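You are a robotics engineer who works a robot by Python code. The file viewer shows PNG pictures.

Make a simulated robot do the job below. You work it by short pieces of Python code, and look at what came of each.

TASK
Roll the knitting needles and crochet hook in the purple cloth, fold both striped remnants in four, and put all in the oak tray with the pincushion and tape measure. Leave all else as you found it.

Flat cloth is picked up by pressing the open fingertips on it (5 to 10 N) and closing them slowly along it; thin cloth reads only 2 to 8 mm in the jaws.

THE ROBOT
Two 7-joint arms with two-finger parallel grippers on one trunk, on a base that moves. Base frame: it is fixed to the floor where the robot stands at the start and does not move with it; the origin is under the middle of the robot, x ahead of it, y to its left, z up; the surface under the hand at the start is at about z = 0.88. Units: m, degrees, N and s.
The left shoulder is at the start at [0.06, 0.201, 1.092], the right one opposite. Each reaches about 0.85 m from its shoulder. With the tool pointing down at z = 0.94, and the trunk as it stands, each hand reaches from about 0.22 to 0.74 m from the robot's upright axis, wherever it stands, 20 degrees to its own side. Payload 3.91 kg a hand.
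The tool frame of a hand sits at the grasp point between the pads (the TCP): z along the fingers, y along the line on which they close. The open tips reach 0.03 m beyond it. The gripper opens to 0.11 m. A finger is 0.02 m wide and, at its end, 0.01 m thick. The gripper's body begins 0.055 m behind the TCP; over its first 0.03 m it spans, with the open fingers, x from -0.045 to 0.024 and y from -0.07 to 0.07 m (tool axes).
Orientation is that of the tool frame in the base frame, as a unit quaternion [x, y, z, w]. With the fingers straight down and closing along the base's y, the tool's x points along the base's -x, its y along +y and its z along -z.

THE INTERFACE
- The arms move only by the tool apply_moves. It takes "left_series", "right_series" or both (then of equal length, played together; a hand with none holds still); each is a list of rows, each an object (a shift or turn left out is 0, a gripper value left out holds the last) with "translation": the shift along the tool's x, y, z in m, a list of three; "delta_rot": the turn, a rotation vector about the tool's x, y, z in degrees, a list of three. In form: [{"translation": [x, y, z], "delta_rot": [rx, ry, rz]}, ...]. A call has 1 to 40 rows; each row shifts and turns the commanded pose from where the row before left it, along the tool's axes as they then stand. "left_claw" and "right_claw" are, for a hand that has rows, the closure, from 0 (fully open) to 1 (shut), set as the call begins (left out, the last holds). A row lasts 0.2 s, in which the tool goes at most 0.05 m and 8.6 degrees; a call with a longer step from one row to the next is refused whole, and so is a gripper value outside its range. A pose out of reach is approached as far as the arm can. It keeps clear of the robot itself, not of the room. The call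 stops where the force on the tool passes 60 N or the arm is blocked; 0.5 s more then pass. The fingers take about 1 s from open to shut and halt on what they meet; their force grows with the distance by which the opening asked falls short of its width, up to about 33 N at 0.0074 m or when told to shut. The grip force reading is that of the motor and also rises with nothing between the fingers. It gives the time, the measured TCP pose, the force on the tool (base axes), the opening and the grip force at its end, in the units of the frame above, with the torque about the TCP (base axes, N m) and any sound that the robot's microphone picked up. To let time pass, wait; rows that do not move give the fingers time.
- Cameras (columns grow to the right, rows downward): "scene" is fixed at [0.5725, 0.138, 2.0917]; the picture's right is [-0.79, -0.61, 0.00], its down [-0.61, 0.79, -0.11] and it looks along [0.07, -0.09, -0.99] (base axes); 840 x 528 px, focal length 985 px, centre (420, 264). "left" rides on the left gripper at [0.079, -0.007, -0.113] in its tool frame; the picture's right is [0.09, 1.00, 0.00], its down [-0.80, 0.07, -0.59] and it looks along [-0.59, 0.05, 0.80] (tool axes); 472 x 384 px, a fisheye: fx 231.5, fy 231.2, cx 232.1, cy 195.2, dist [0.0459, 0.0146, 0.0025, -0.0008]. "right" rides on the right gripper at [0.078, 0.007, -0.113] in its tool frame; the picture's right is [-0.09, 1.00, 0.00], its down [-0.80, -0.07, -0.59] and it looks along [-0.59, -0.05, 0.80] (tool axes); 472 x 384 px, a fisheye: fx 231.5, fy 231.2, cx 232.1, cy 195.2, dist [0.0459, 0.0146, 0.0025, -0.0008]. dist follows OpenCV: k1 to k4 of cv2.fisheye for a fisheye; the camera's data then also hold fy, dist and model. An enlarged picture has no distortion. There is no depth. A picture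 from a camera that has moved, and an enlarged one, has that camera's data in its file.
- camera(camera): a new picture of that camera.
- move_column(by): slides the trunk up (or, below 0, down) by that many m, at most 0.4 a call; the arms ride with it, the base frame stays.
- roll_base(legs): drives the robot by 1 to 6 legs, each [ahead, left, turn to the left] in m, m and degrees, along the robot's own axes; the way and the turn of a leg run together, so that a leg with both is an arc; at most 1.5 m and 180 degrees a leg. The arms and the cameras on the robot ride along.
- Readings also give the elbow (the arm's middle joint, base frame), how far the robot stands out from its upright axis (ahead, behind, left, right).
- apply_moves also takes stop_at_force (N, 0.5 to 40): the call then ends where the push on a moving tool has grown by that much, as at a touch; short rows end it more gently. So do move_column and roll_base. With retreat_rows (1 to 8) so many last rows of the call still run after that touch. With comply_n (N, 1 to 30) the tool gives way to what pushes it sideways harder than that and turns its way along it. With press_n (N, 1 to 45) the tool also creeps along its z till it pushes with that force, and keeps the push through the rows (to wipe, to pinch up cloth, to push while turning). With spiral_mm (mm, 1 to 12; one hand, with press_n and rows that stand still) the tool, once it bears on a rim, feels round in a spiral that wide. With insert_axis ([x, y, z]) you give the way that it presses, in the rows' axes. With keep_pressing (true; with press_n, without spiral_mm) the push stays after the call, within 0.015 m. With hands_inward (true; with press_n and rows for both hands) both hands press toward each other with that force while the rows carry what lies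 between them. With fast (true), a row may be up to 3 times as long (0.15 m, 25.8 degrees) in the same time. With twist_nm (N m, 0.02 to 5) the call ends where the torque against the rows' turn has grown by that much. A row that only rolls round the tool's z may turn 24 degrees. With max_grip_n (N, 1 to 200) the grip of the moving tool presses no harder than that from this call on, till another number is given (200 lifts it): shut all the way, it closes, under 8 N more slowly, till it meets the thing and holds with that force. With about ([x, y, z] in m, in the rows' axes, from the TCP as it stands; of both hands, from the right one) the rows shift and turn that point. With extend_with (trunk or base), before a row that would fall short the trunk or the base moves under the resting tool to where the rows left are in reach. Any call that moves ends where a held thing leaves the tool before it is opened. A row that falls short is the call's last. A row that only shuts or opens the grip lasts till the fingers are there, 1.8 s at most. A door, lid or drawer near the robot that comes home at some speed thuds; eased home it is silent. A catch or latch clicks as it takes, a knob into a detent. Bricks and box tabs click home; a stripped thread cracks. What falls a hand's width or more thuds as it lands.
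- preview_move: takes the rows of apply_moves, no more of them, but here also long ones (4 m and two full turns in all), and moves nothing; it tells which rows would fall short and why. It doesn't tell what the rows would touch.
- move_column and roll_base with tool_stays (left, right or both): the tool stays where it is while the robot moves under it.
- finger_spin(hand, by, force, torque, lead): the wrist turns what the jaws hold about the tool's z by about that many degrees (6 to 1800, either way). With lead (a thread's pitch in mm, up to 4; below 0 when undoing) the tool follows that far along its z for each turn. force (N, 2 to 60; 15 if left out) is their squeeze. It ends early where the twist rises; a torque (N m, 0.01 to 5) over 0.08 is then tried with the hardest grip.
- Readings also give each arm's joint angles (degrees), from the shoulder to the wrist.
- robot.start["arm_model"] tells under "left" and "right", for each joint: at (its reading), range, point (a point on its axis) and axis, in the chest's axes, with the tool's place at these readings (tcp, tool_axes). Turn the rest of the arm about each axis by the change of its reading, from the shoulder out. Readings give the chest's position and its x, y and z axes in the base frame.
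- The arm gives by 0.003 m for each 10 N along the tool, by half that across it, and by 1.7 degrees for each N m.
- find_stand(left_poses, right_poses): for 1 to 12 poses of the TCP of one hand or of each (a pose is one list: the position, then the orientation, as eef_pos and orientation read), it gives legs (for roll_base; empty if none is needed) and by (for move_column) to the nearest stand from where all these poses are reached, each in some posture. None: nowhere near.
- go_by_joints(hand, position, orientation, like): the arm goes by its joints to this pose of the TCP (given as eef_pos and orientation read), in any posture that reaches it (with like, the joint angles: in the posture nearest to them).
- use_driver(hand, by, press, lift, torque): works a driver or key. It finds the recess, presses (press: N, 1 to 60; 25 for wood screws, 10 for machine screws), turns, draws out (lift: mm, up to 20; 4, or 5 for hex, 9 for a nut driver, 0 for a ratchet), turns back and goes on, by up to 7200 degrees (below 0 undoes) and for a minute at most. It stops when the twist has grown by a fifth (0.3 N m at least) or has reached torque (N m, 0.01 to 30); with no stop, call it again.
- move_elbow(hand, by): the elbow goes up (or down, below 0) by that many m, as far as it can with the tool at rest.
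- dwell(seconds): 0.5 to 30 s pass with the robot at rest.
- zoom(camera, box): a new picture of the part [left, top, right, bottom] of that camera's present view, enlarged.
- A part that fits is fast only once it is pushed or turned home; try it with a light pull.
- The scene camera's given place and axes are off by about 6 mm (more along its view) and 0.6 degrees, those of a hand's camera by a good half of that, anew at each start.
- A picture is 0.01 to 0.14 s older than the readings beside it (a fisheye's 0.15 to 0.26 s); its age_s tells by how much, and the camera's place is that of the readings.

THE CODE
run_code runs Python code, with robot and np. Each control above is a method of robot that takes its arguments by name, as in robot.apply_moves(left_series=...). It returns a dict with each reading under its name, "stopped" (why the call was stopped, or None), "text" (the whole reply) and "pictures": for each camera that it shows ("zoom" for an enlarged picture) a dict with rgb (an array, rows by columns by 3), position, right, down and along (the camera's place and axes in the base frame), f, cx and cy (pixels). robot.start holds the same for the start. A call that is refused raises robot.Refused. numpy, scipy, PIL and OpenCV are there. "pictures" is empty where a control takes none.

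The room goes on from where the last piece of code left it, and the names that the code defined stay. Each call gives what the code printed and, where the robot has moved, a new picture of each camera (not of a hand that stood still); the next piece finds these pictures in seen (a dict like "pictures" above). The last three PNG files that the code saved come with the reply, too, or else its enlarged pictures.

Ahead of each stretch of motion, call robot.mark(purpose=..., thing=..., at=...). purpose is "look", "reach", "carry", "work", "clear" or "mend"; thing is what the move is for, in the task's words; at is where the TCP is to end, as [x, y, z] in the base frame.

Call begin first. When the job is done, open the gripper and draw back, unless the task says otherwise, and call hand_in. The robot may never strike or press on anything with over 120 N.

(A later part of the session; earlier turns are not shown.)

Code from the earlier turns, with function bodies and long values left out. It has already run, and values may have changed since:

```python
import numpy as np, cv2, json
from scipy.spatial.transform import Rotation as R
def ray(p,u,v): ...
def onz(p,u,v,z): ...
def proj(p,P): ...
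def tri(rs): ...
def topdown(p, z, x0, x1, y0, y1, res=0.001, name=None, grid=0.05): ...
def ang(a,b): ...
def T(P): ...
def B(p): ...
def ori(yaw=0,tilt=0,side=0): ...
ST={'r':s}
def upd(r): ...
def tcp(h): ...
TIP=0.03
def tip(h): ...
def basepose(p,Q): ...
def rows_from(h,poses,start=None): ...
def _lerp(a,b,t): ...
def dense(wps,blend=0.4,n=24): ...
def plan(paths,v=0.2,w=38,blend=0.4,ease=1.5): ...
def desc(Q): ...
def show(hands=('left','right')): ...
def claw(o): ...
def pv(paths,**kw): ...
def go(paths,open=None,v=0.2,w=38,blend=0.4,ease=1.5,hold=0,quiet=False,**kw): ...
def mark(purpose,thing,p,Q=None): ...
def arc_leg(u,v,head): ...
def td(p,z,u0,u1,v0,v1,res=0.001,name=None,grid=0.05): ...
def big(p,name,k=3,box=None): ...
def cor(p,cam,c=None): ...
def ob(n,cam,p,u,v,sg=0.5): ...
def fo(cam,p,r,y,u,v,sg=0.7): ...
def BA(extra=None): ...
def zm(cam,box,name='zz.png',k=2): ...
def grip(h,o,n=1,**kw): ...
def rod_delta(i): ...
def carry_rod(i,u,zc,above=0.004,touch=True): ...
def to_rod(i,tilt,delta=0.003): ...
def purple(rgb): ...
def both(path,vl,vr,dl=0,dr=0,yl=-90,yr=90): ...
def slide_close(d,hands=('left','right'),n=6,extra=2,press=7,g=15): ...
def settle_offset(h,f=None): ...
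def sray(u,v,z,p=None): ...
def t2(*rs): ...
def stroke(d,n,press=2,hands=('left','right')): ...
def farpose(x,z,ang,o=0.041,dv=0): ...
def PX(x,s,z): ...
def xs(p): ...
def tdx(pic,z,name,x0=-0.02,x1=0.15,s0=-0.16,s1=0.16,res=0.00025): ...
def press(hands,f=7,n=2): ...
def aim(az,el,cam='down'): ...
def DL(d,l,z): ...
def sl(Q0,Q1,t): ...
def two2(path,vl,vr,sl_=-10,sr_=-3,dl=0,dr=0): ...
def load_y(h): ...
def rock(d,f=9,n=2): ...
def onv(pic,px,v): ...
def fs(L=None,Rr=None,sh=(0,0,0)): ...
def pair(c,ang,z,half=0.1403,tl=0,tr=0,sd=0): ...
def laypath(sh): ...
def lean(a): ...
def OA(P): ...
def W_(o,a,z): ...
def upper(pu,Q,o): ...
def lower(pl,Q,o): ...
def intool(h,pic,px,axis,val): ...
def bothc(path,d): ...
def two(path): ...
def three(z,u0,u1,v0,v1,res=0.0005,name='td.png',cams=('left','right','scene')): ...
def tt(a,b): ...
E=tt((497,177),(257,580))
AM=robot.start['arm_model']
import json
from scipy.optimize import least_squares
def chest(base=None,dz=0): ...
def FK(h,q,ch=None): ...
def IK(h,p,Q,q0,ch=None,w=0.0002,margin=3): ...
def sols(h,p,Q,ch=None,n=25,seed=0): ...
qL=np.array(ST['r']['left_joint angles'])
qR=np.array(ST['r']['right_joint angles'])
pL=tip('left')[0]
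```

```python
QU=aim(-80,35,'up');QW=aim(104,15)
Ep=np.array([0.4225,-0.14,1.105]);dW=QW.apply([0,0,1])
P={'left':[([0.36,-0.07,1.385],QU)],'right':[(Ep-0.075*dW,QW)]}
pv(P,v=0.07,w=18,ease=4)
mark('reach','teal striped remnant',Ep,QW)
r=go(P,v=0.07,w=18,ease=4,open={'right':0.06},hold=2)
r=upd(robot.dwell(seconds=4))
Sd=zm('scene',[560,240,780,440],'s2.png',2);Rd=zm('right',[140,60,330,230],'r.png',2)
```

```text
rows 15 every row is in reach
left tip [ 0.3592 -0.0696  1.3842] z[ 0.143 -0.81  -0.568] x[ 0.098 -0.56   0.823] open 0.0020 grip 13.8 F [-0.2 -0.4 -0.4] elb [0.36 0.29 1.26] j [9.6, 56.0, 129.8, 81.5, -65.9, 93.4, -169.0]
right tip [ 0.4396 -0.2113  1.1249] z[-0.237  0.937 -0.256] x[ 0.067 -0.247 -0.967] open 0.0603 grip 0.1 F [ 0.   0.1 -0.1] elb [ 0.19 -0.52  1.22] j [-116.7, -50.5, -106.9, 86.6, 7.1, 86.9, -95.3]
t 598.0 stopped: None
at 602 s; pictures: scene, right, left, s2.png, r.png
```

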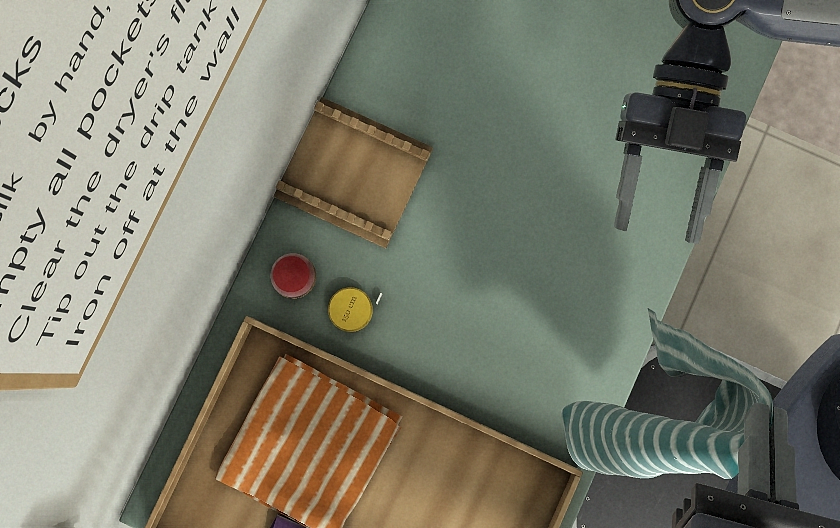

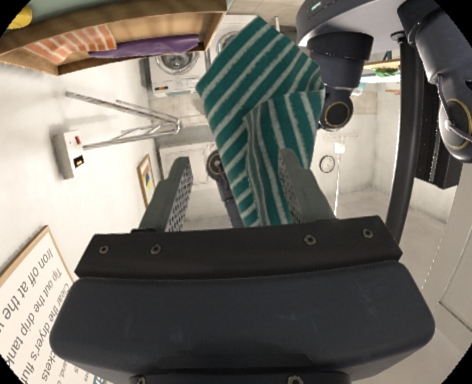

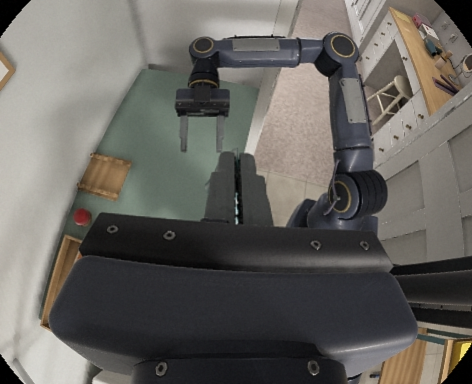

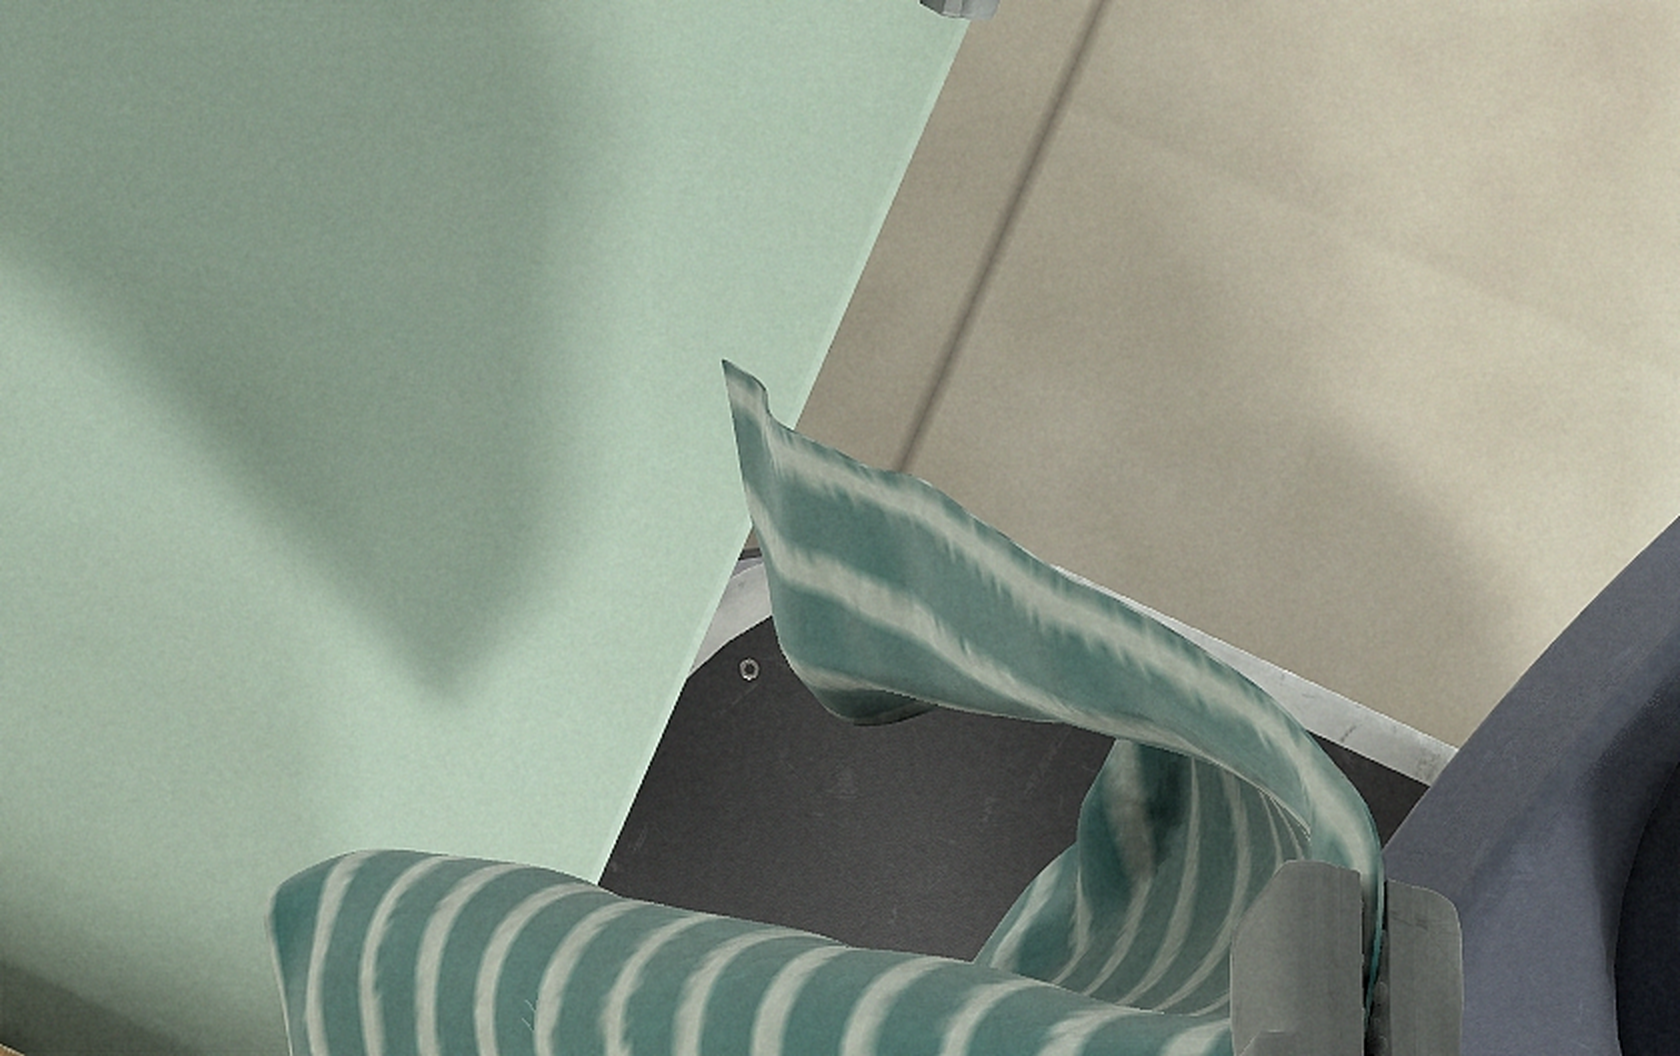

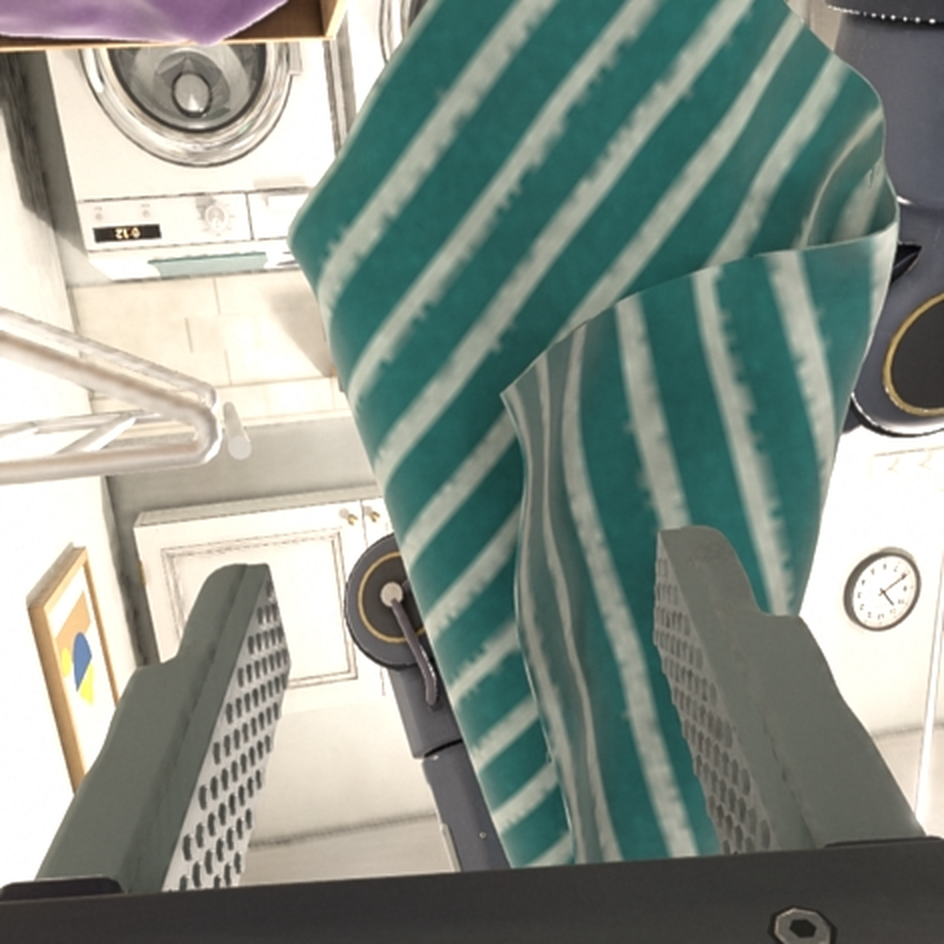

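```python
s=cor(Sd,'scene');rr=cor(Rd,'right');p,Q=tip('right')
for k,a,b in [('E',(722,359),(500,394)),('st2',(752,500),(545,355)),('st3',(780,580),(580,323)),('st4',(795,675),(625,298))]:
    X,e=tt(a,b);print(k,X,e,np.round(Q.inv().apply(X-p),4))
for b in [(520,440),(522,500),(518,560),(525,640),(545,720)]:
    X,e=min((tt(a,b) for a in [(740,368),(762,382),(768,410),(790,428),(830,447),(870,466),(920,482),(960,510),(1000,540),(1060,570)]),key=lambda x:x[1][0]);print(b,X,e,np.round(Q.inv().apply(X-p),4))
S=robot.camera(camera='scene')['pictures']['scene']
Rd2=zm('right',[140,60,330,230],'r.png',1)
```

```text
E [ 0.4154 -0.146   1.0969] [0.0011, 0.0011] [0.0093 0.0075 0.0741]
st2 [ 0.3982 -0.1248  1.0906] [0.0012, 0.0012] [0.0091 0.0189 0.0997]
st3 [ 0.3857 -0.114   1.0843] [0.0016, 0.0016] [0.0117 0.0284 0.1144]
st4 [ 0.3717 -0.1005  1.0787] [0.0048, 0.0048] [0.0129 0.0386 0.1318]
(520, 440) [ 0.4097 -0.1433  1.1074] [0.0001, 0.0001] [-0.0018  0.0123  0.0753]
(522, 500) [ 0.4087 -0.137   1.1214] [0.0006, 0.0006] [-0.017   0.0116  0.0778]
(518, 560) [ 0.408  -0.133   1.1367] [0.0008, 0.0008] [-0.0328  0.0113  0.0779]
(525, 640) [ 0.4054 -0.1293  1.1586] [0.0017, 0.0017] [-0.055   0.0128  0.0764]
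(545, 720) [ 0.4015 -0.1262  1.1822] [0.0005, 0.0005] [-0.0789  0.0158  0.0743]
at 602 s; pictures: r.png
```

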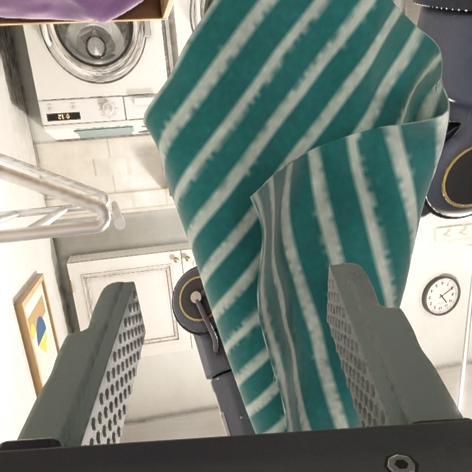

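```python
pg=p+Q.apply([-0.002,0.016,0.096])
P={'right':[(p+Q.apply([-0.002,0.014,0.05]),Q),(pg,Q)]};pv(P,v=0.1)
mark('reach','teal striped remnant',pg,Q)
r=go(P,v=0.1,open={'right':0.04},quiet=True)
r=grip('right',0.0,n=4,max_grip_n=12)
Rd=zm('right',[170,110,300,220],'r.png',2);Sd=zm('scene',[600,260,740,400],'s2.png',1)
```

```text
rows 7 every row is in reach
right tip [ 0.4017 -0.1245  1.1017] z[-0.237  0.937 -0.258] x[ 0.069 -0.249 -0.966] open 0.0018 grip 13.5 F [ 0.1 -0.  -0.3] elb [ 0.2  -0.51  1.22] j [-118.0, -50.3, -105.8, 103.7, 7.6, 68.9, -95.9]
t 607.5 stopped: None
at 608 s; pictures: scene, right, r.png, s2.png
```

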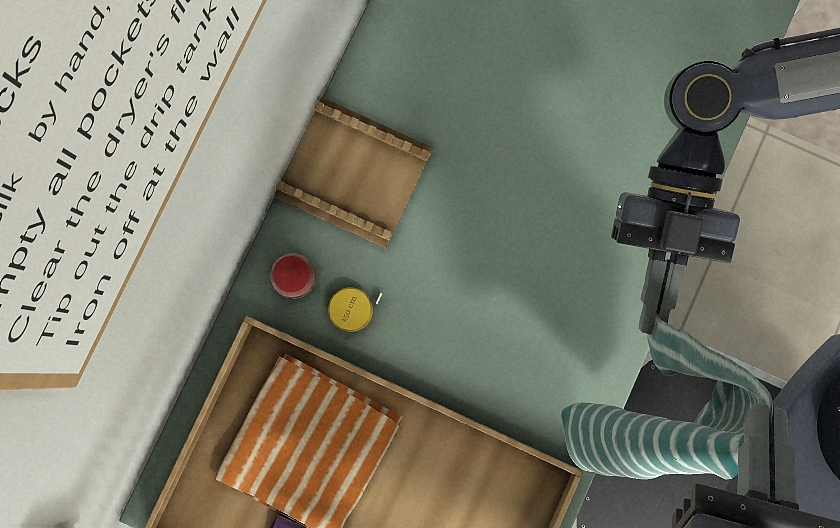

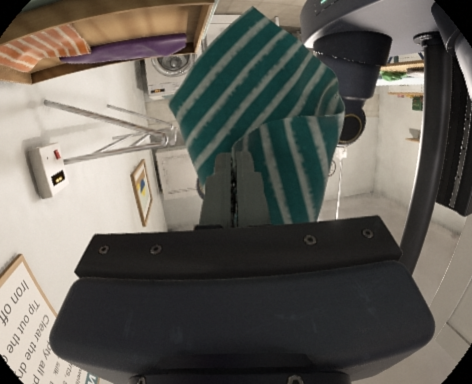

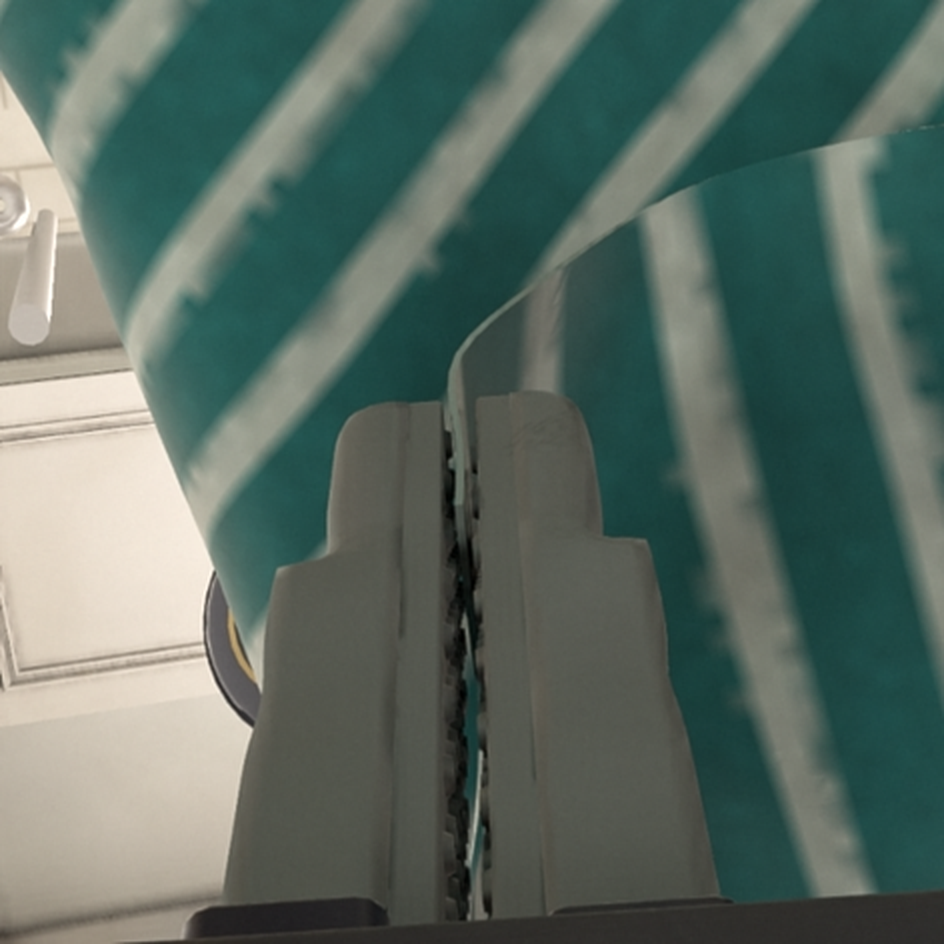

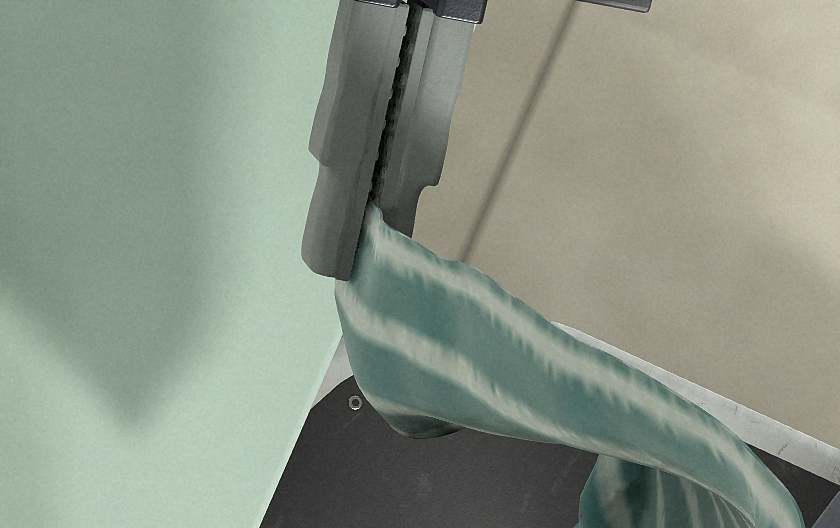

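```python
QR1=ori(90,35,22);QL1=aim(-72,28,'up')
Qr=tip('right')[1]
P={'left':[([0.41,-0.05,1.385],aim(-76,33,'up')),([0.47,-0.01,1.375],aim(-73,30,'up')),([0.50,0.03,1.37],QL1)],
   'right':[([0.44,-0.20,1.165],sl(Qr,QR1,0.35)),([0.485,-0.245,1.27],sl(Qr,QR1,0.72)),([0.51,-0.25,1.37],QR1)]}
pl=plan(P,v=0.14)
print([round(float(np.linalg.norm(a[0]-b[0])),3) for a,b in zip(pl['left'],pl['right'])])
pv(P,v=0.14)
```

```text
[0.288, 0.279, 0.272, 0.267, 0.262, 0.257, 0.253, 0.254, 0.255, 0.257, 0.261, 0.267, 0.277, 0.28]
rows 14 left hand would fall short: row 7, 8, 9, 10, 11, 12, 13 (row 7: joint 3, 7 at its end (1 is at the shoulder); short by 0.017 m and 1.0 degrees; another posture of the arm reaches the last pose; with extend_with the robot looks for a place from which the rows are in reach)
at 608 s; pictures: scene
```

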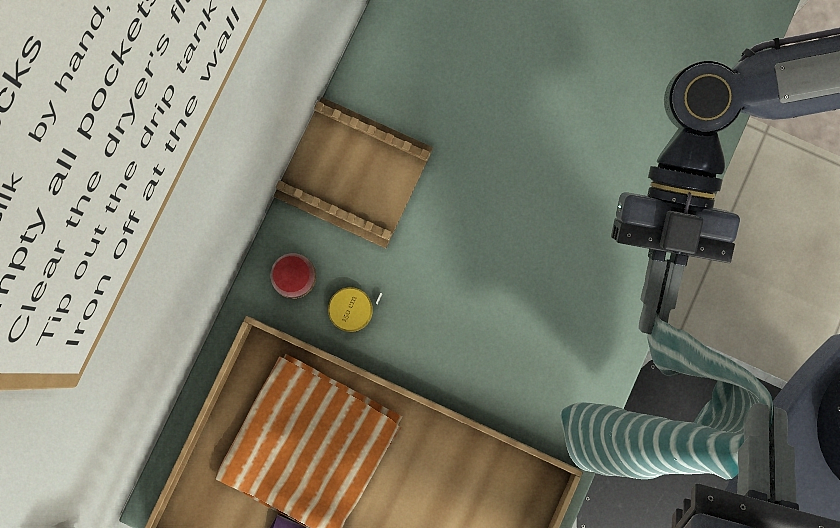

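```python
QL1=aim(-55,28,'up')
P={'left':[([0.41,-0.05,1.385],aim(-70,33,'up')),([0.455,-0.02,1.375],aim(-62,30,'up')),([0.48,0.015,1.37],QL1)],
   'right':[([0.44,-0.20,1.165],sl(Qr,QR1,0.35)),([0.49,-0.25,1.27],sl(Qr,QR1,0.72)),([0.53,-0.26,1.37],QR1)]}
pl=plan(P,v=0.14)
print([round(float(np.linalg.norm(a[0]-b[0])),3) for a,b in zip(pl['left'],pl['right'])])
pr_=robot.preview_move(**{h+'_series':rows_from(h,p) for h,p in pl.items()});print(pr_['text'])
if 'every row' in pr_['text']:
    mark('work','teal striped remnant',[0.53,-0.26,1.37],QR1)
    r=go(P,v=0.14,hold=2)
    Ld=zm('left',[100,60,380,290],'l.png',2);Rd=zm('right',[130,10,430,230],'r.png',2);Sd=zm('scene',[440,30,760,520],'s2.png',2)
```

```text
[0.287, 0.278, 0.272, 0.267, 0.262, 0.257, 0.252, 0.251, 0.252, 0.255, 0.26, 0.266, 0.276, 0.28]
right hand would fall short: row 14 (row 14: joint 1 at its end (1 is at the shoulder); short by 0.008 m and 2.0 degrees; another posture of the arm reaches the last pose; with extend_with the robot looks for a place from which the rows are in reach)
at 608 s; pictures: scene
```

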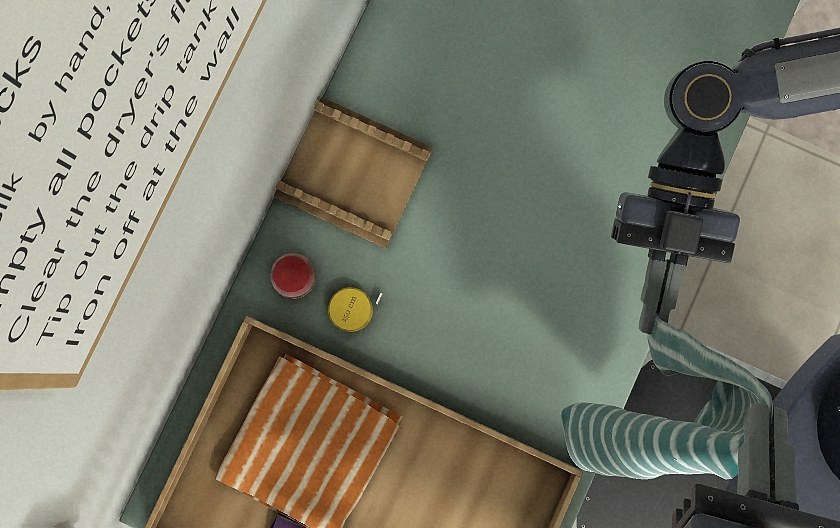

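```python
QR1=ori(90,42,18)
P={'left':[([0.40,-0.05,1.385],aim(-70,33,'up')),([0.435,-0.015,1.375],aim(-64,30,'up')),([0.46,0.025,1.37],aim(-60,28,'up'))],
   'right':[([0.42,-0.20,1.165],sl(Qr,QR1,0.42)),([0.44,-0.245,1.27],sl(Qr,QR1,0.8)),([0.47,-0.255,1.37],QR1)]}
pl=plan(P,v=0.14)
print([round(float(np.linalg.norm(a[0]-b[0])),3) for a,b in zip(pl['left'],pl['right'])])
pr_=robot.preview_move(**{h+'_series':rows_from(h,p) for h,p in pl.items()});print(pr_['text'])
if 'every row' in pr_['text']:
    mark('work','teal striped remnant',[0.47,-0.255,1.37],QR1)
    r=go(P,v=0.14,hold=2)
    Ld=zm('left',[100,60,380,290],'l.png',2);Rd=zm('right',[130,10,430,230],'r.png',2);Sd=zm('scene',[480,30,800,520],'s2.png',2)
```

```text
[0.288, 0.279, 0.273, 0.268, 0.263, 0.257, 0.251, 0.249, 0.25, 0.253, 0.258, 0.266, 0.276, 0.28]
every row is in reach
left tip [0.4599 0.0254 1.3707] z[ 0.443 -0.763 -0.47 ] x[ 0.232 -0.409  0.882] open 0.0020 grip 13.9 F [-0.2 -0.6 -0.2] elb [0.33 0.36 1.22] j [27.5, 58.5, 134.1, 85.9, -75.5, 89.1, -168.6]
right tip [ 0.4701 -0.2553  1.3693] z[ 0.668  0.226 -0.709] x[-0.006 -0.951 -0.309] open 0.0018 grip 13.3 F [-0.1  0.  -0.3] elb [ 0.04 -0.38  1.39] j [-55.9, -9.9, -30.2, 77.6, -23.6, 72.9, -67.1]
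t 611.5 stopped: None
at 612 s; pictures: scene, right, left, l.png, r.png, s2.png
```

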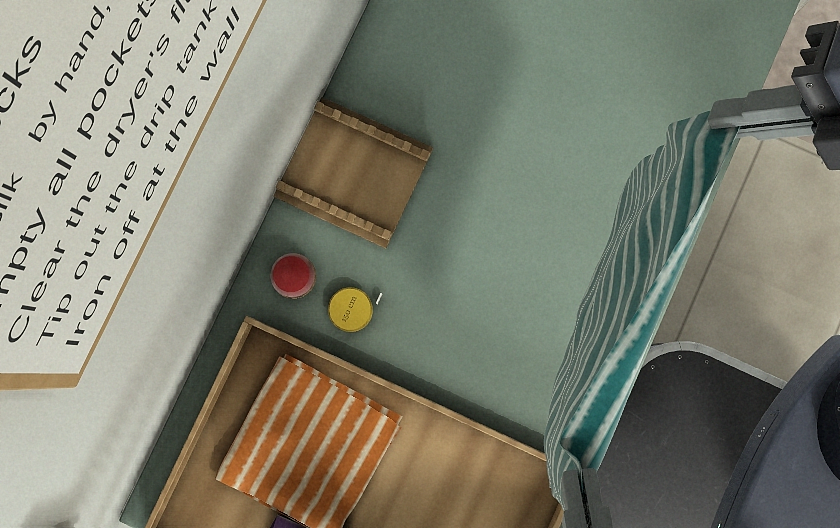

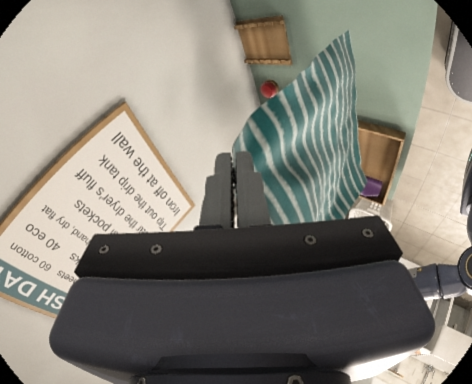

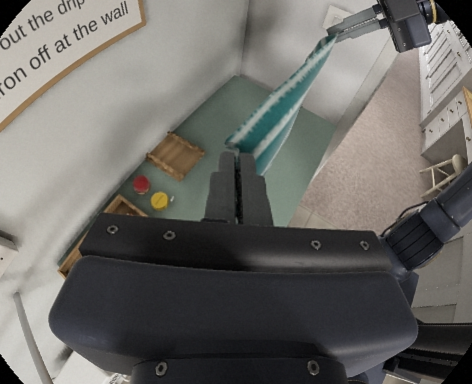

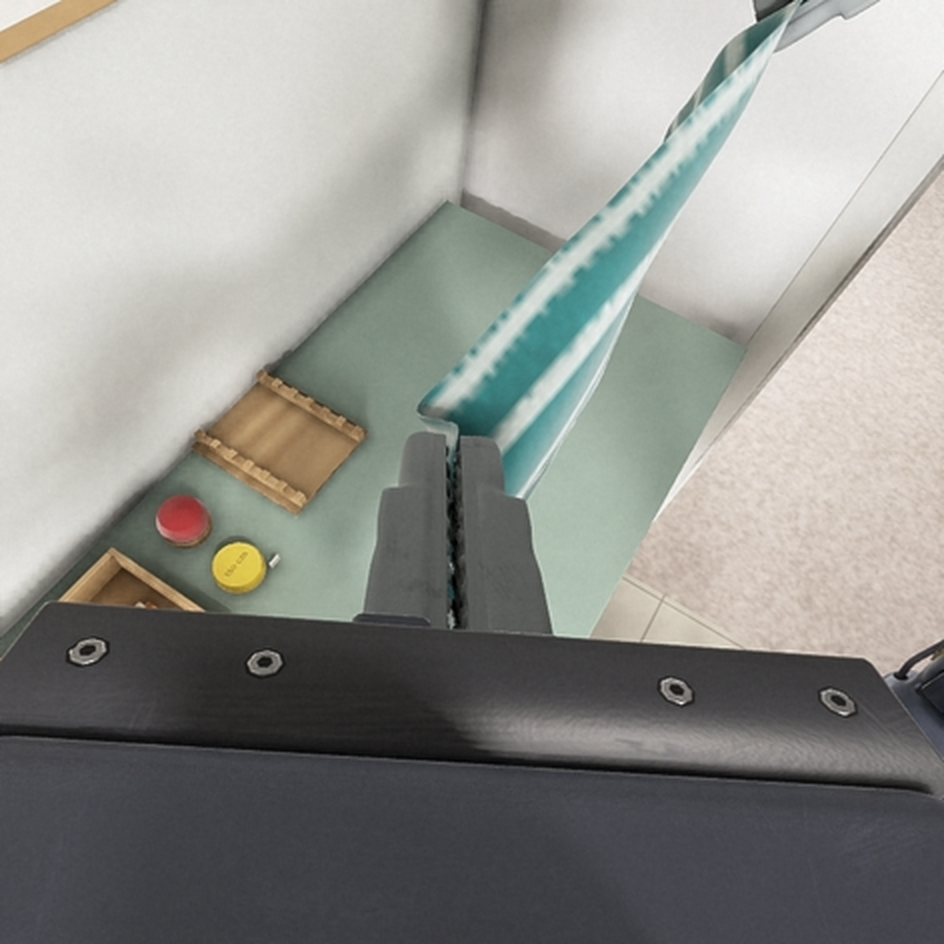

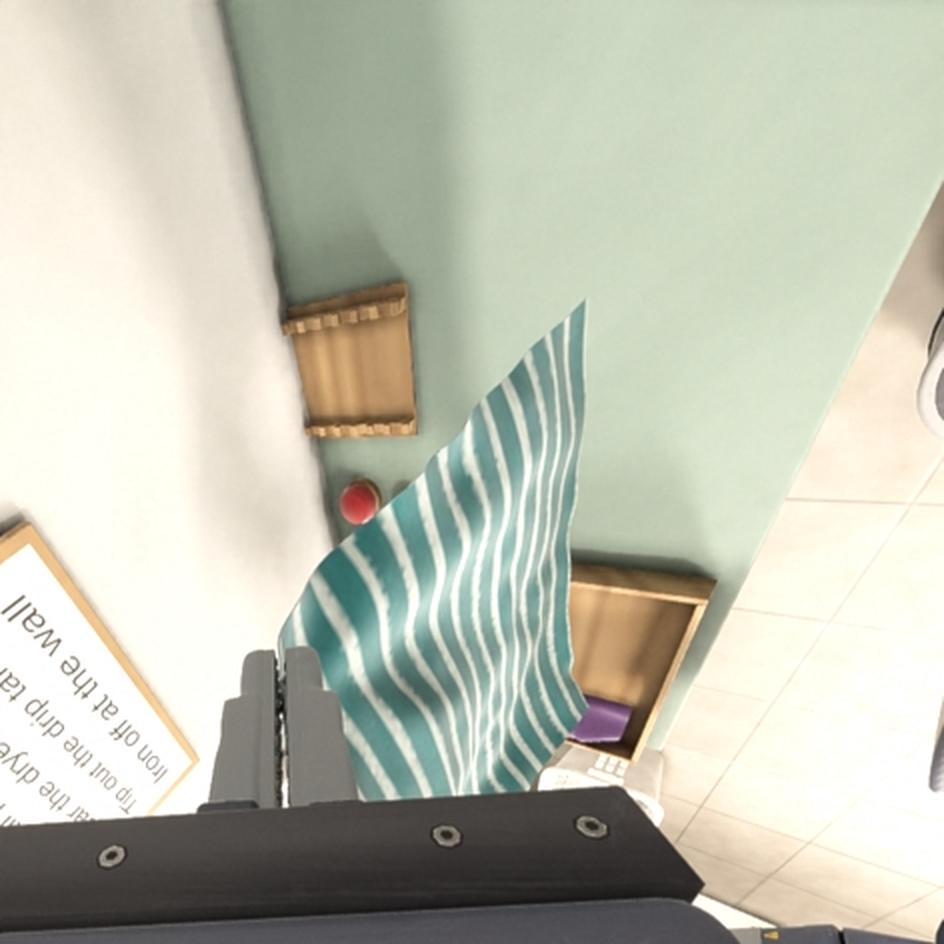

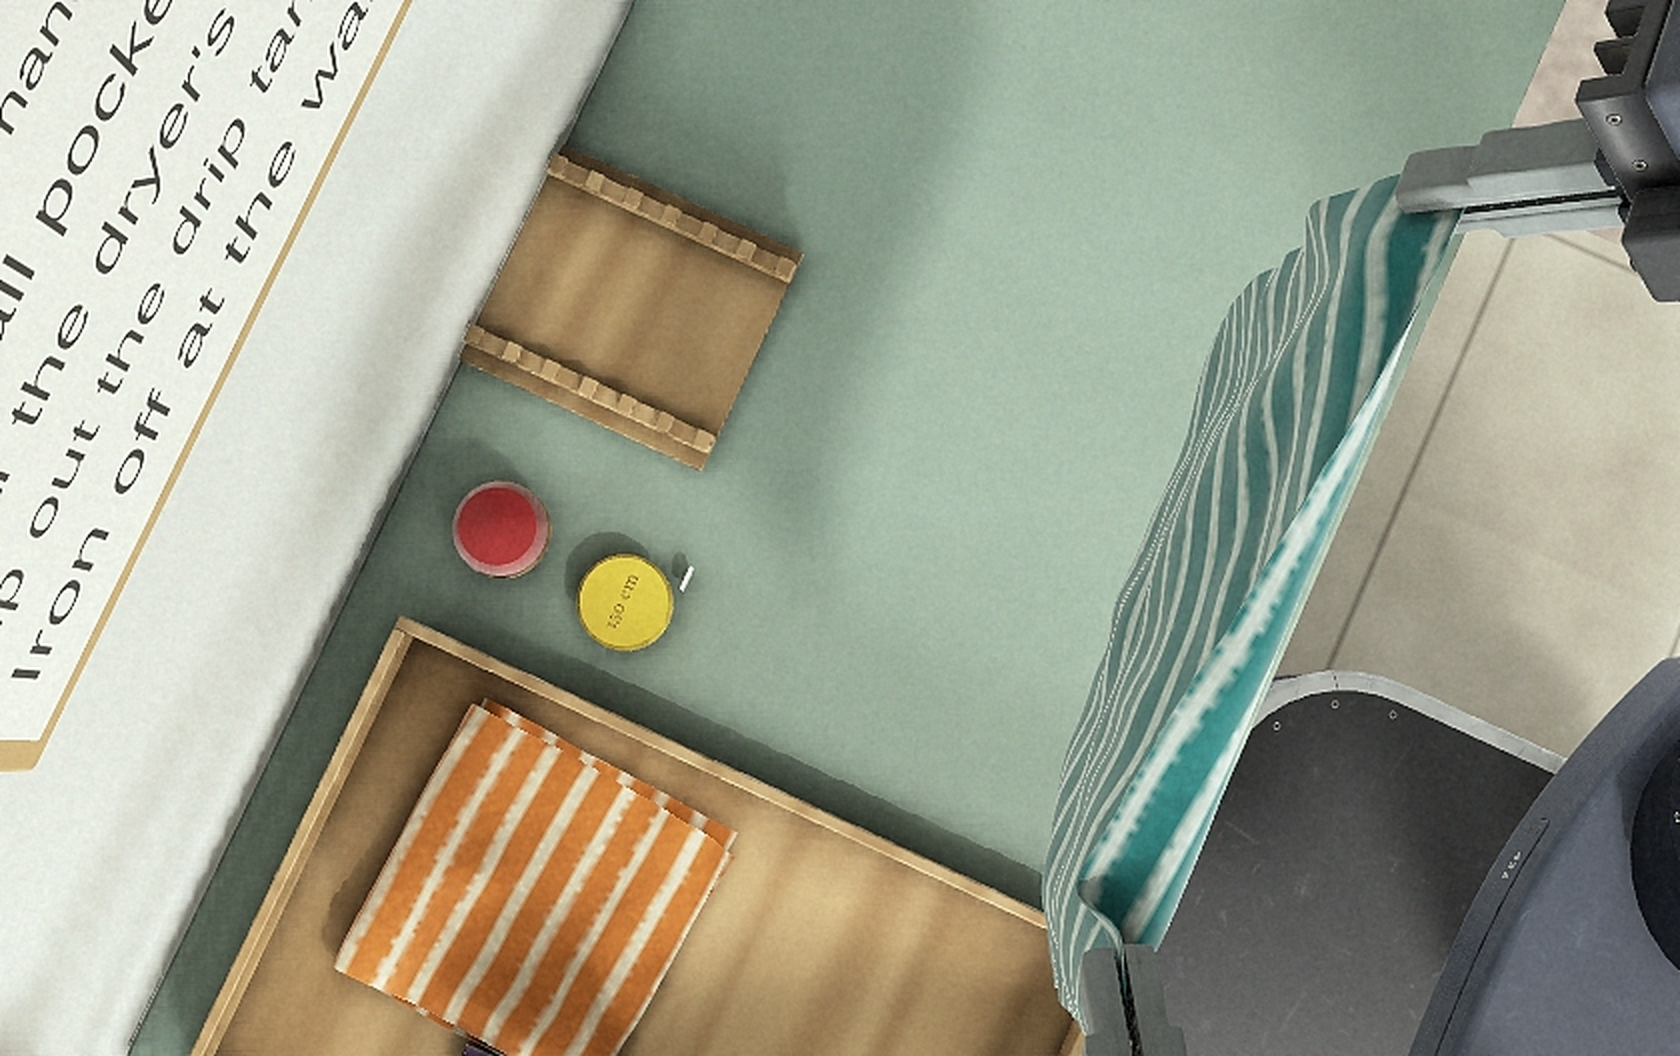

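```python
def Rz(a): return R.from_euler('z',a,degrees=True)
QR2=ori(90,34,33)
P={'left':[([0.48,0.025,1.27],aim(-62,22,'up')*Rz(-12)),([0.50,-0.02,1.165],aim(-66,15,'up')*Rz(-25))],
   'right':[([0.495,-0.225,1.38],sl(QR1,QR2,0.5)),([0.52,-0.19,1.385],QR2)]}
pl=plan(P,v=0.14)
print([round(float(np.linalg.norm(a[0]-b[0])),3) for a,b in zip(pl['left'],pl['right'])])
pr_=robot.preview_move(**{h+'_series':rows_from(h,p) for h,p in pl.items()});print(pr_['text'])
QWL=aim(-80,15)
P2={'left':[([0.50,0.02,1.15],aim(-72,15,'up')*Rz(-80)),([0.50,0.0,1.125],QWL)]}
pv({'left':P['left']+P2['left']},v=0.14,w=42)
```

```text
[0.278, 0.273, 0.271, 0.27, 0.269, 0.268, 0.267, 0.27, 0.276, 0.279]
every row is in reach
rows 28 every row is in reach
at 612 s; pictures: scene
```

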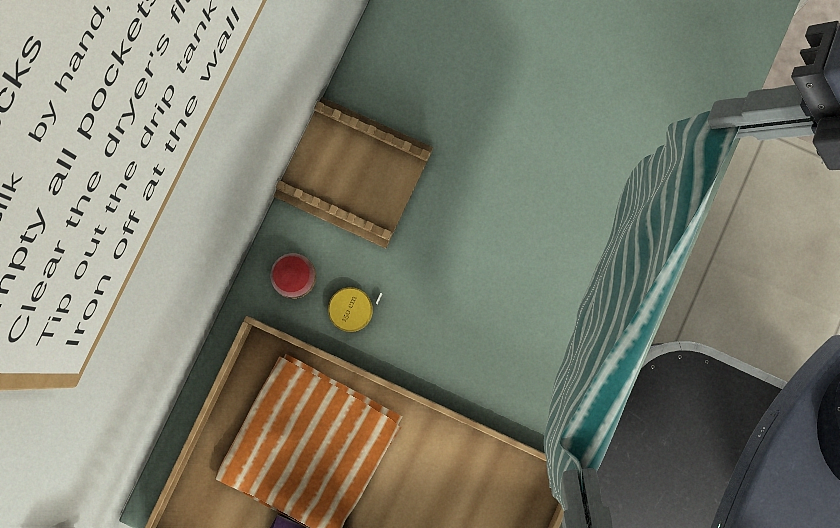

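```python
mark('work','teal striped remnant',P['left'][-1][0],P['left'][-1][1])
r=go(P,v=0.14,quiet=True)
mark('reach','teal striped remnant',[0.50,0.0,1.125],QWL)
r=upd(robot.apply_moves(left_series=[dict(translation=[0,0,0])]*2,left_claw=claw(0.05),max_grip_n=30))
r=go(P2,v=0.14,w=42,hold=2);show(['right'])
Ld=zm('left',[140,50,340,230],'l.png',2);Sd=zm('scene',[450,130,700,380],'s2.png',2)
```

```text
left tip [0.5001 0.0011 1.1238] z[ 0.174 -0.95  -0.26 ] x[-0.049  0.256 -0.965] open 0.0503 grip 0.0 F [-0.1 -0.2 -0.2] elb [0.31 0.4  0.97] j [47.0, 96.8, 116.1, 105.8, -71.1, 64.7, -24.5]
t 621.8 stopped: None
right tip [ 0.5201 -0.1894  1.3855] z[ 0.559  0.45  -0.696] x[ 0.001 -0.84  -0.542] open 0.0018 grip 13.8 F [ 0.  -0.4 -0.1] elb [ 0.1  -0.31  1.42] j [-49.7, 6.5, -39.6, 63.2, 8.3, 75.8, -74.0]
t 621.8 stopped: None
at 622 s; pictures: scene, right, left, l.png, s2.png
```

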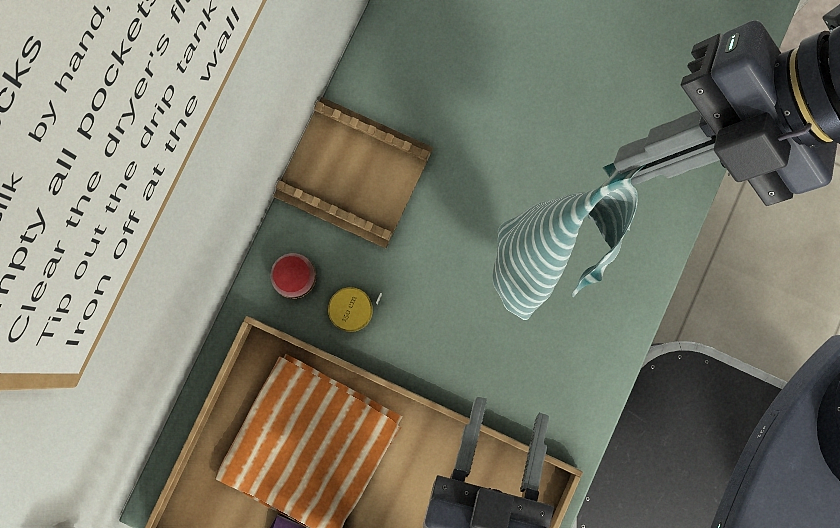

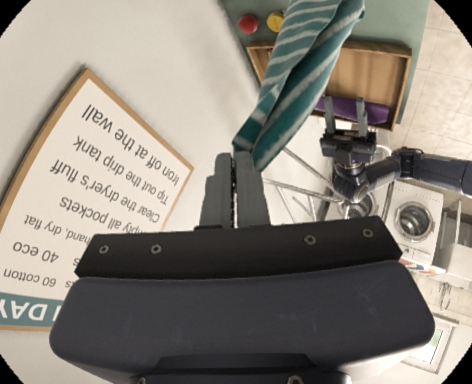

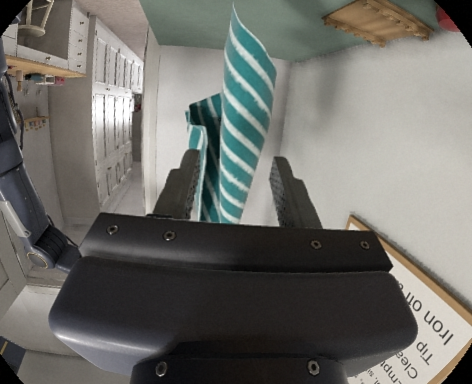

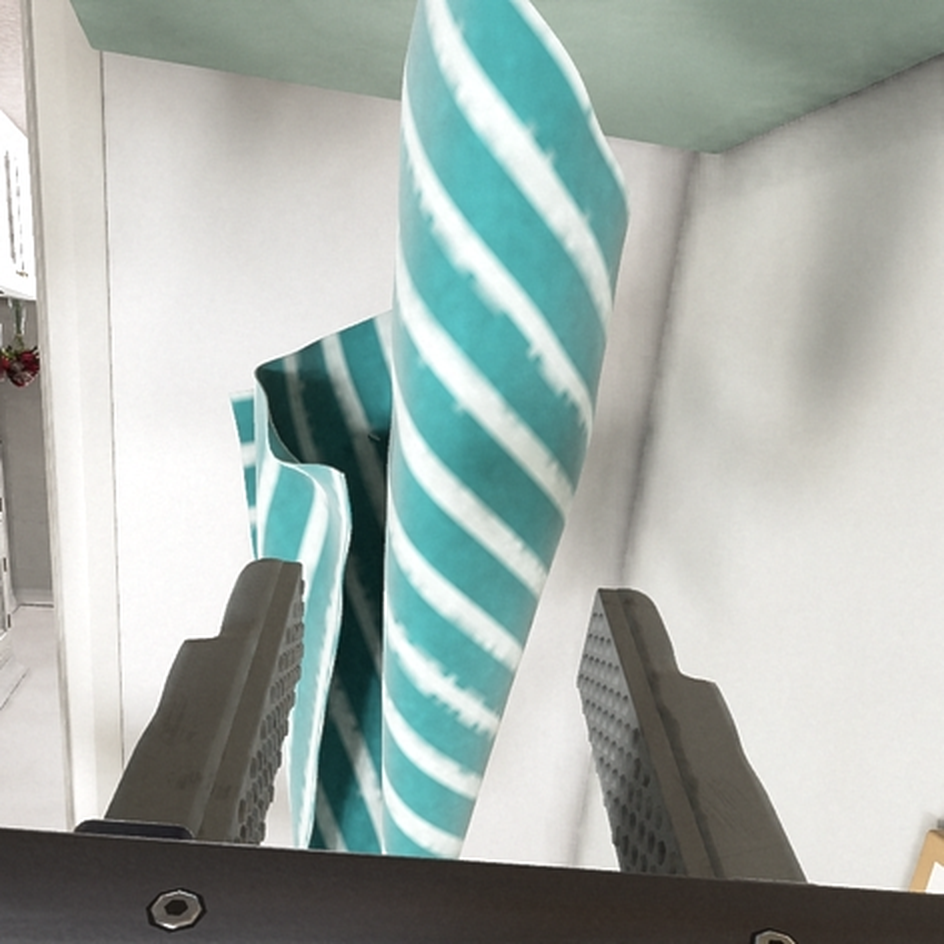

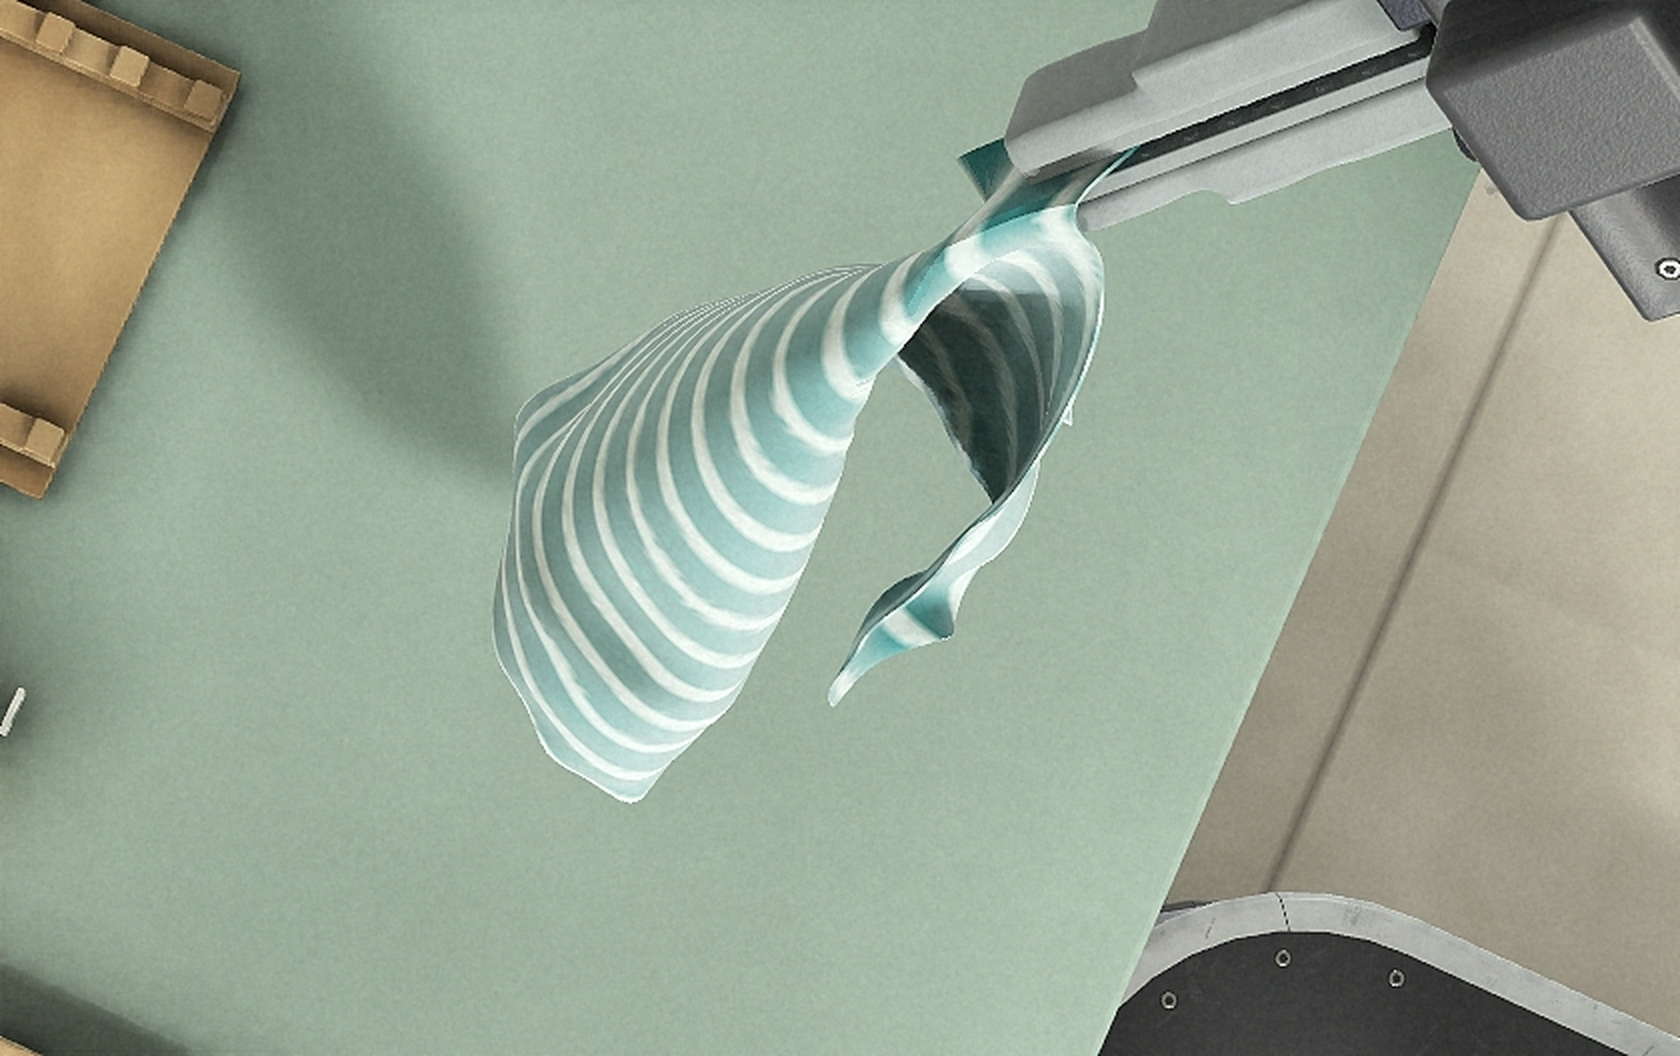

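```python
r=upd(robot.move_elbow(hand='left',by=0.22));show()
Ld=zm('left',[150,70,290,200],'l.png',2);Sd=zm('scene',[540,200,660,320],'s2.png',2)
```

```text
left tip [0.5004 0.0013 1.1242] z[ 0.17  -0.95  -0.262] x[-0.047  0.258 -0.965] open 0.0503 grip 0.0 F [-0.2 -0.2 -0.3] elb [0.25 0.46 1.19] j [53.1, 56.6, 81.1, 105.7, -8.5, 34.5, -69.3]
right tip [ 0.52   -0.1894  1.3856] z[ 0.559  0.45  -0.696] x[ 0.001 -0.84  -0.542] open 0.0018 grip 13.3 F [-0.3 -0.5  0. ] elb [ 0.1  -0.31  1.42] j [-49.7, 6.5, -39.6, 63.3, 8.3, 75.7, -74.1]
t 624.2 stopped: None
at 624 s; pictures: scene, l.png, s2.png
```

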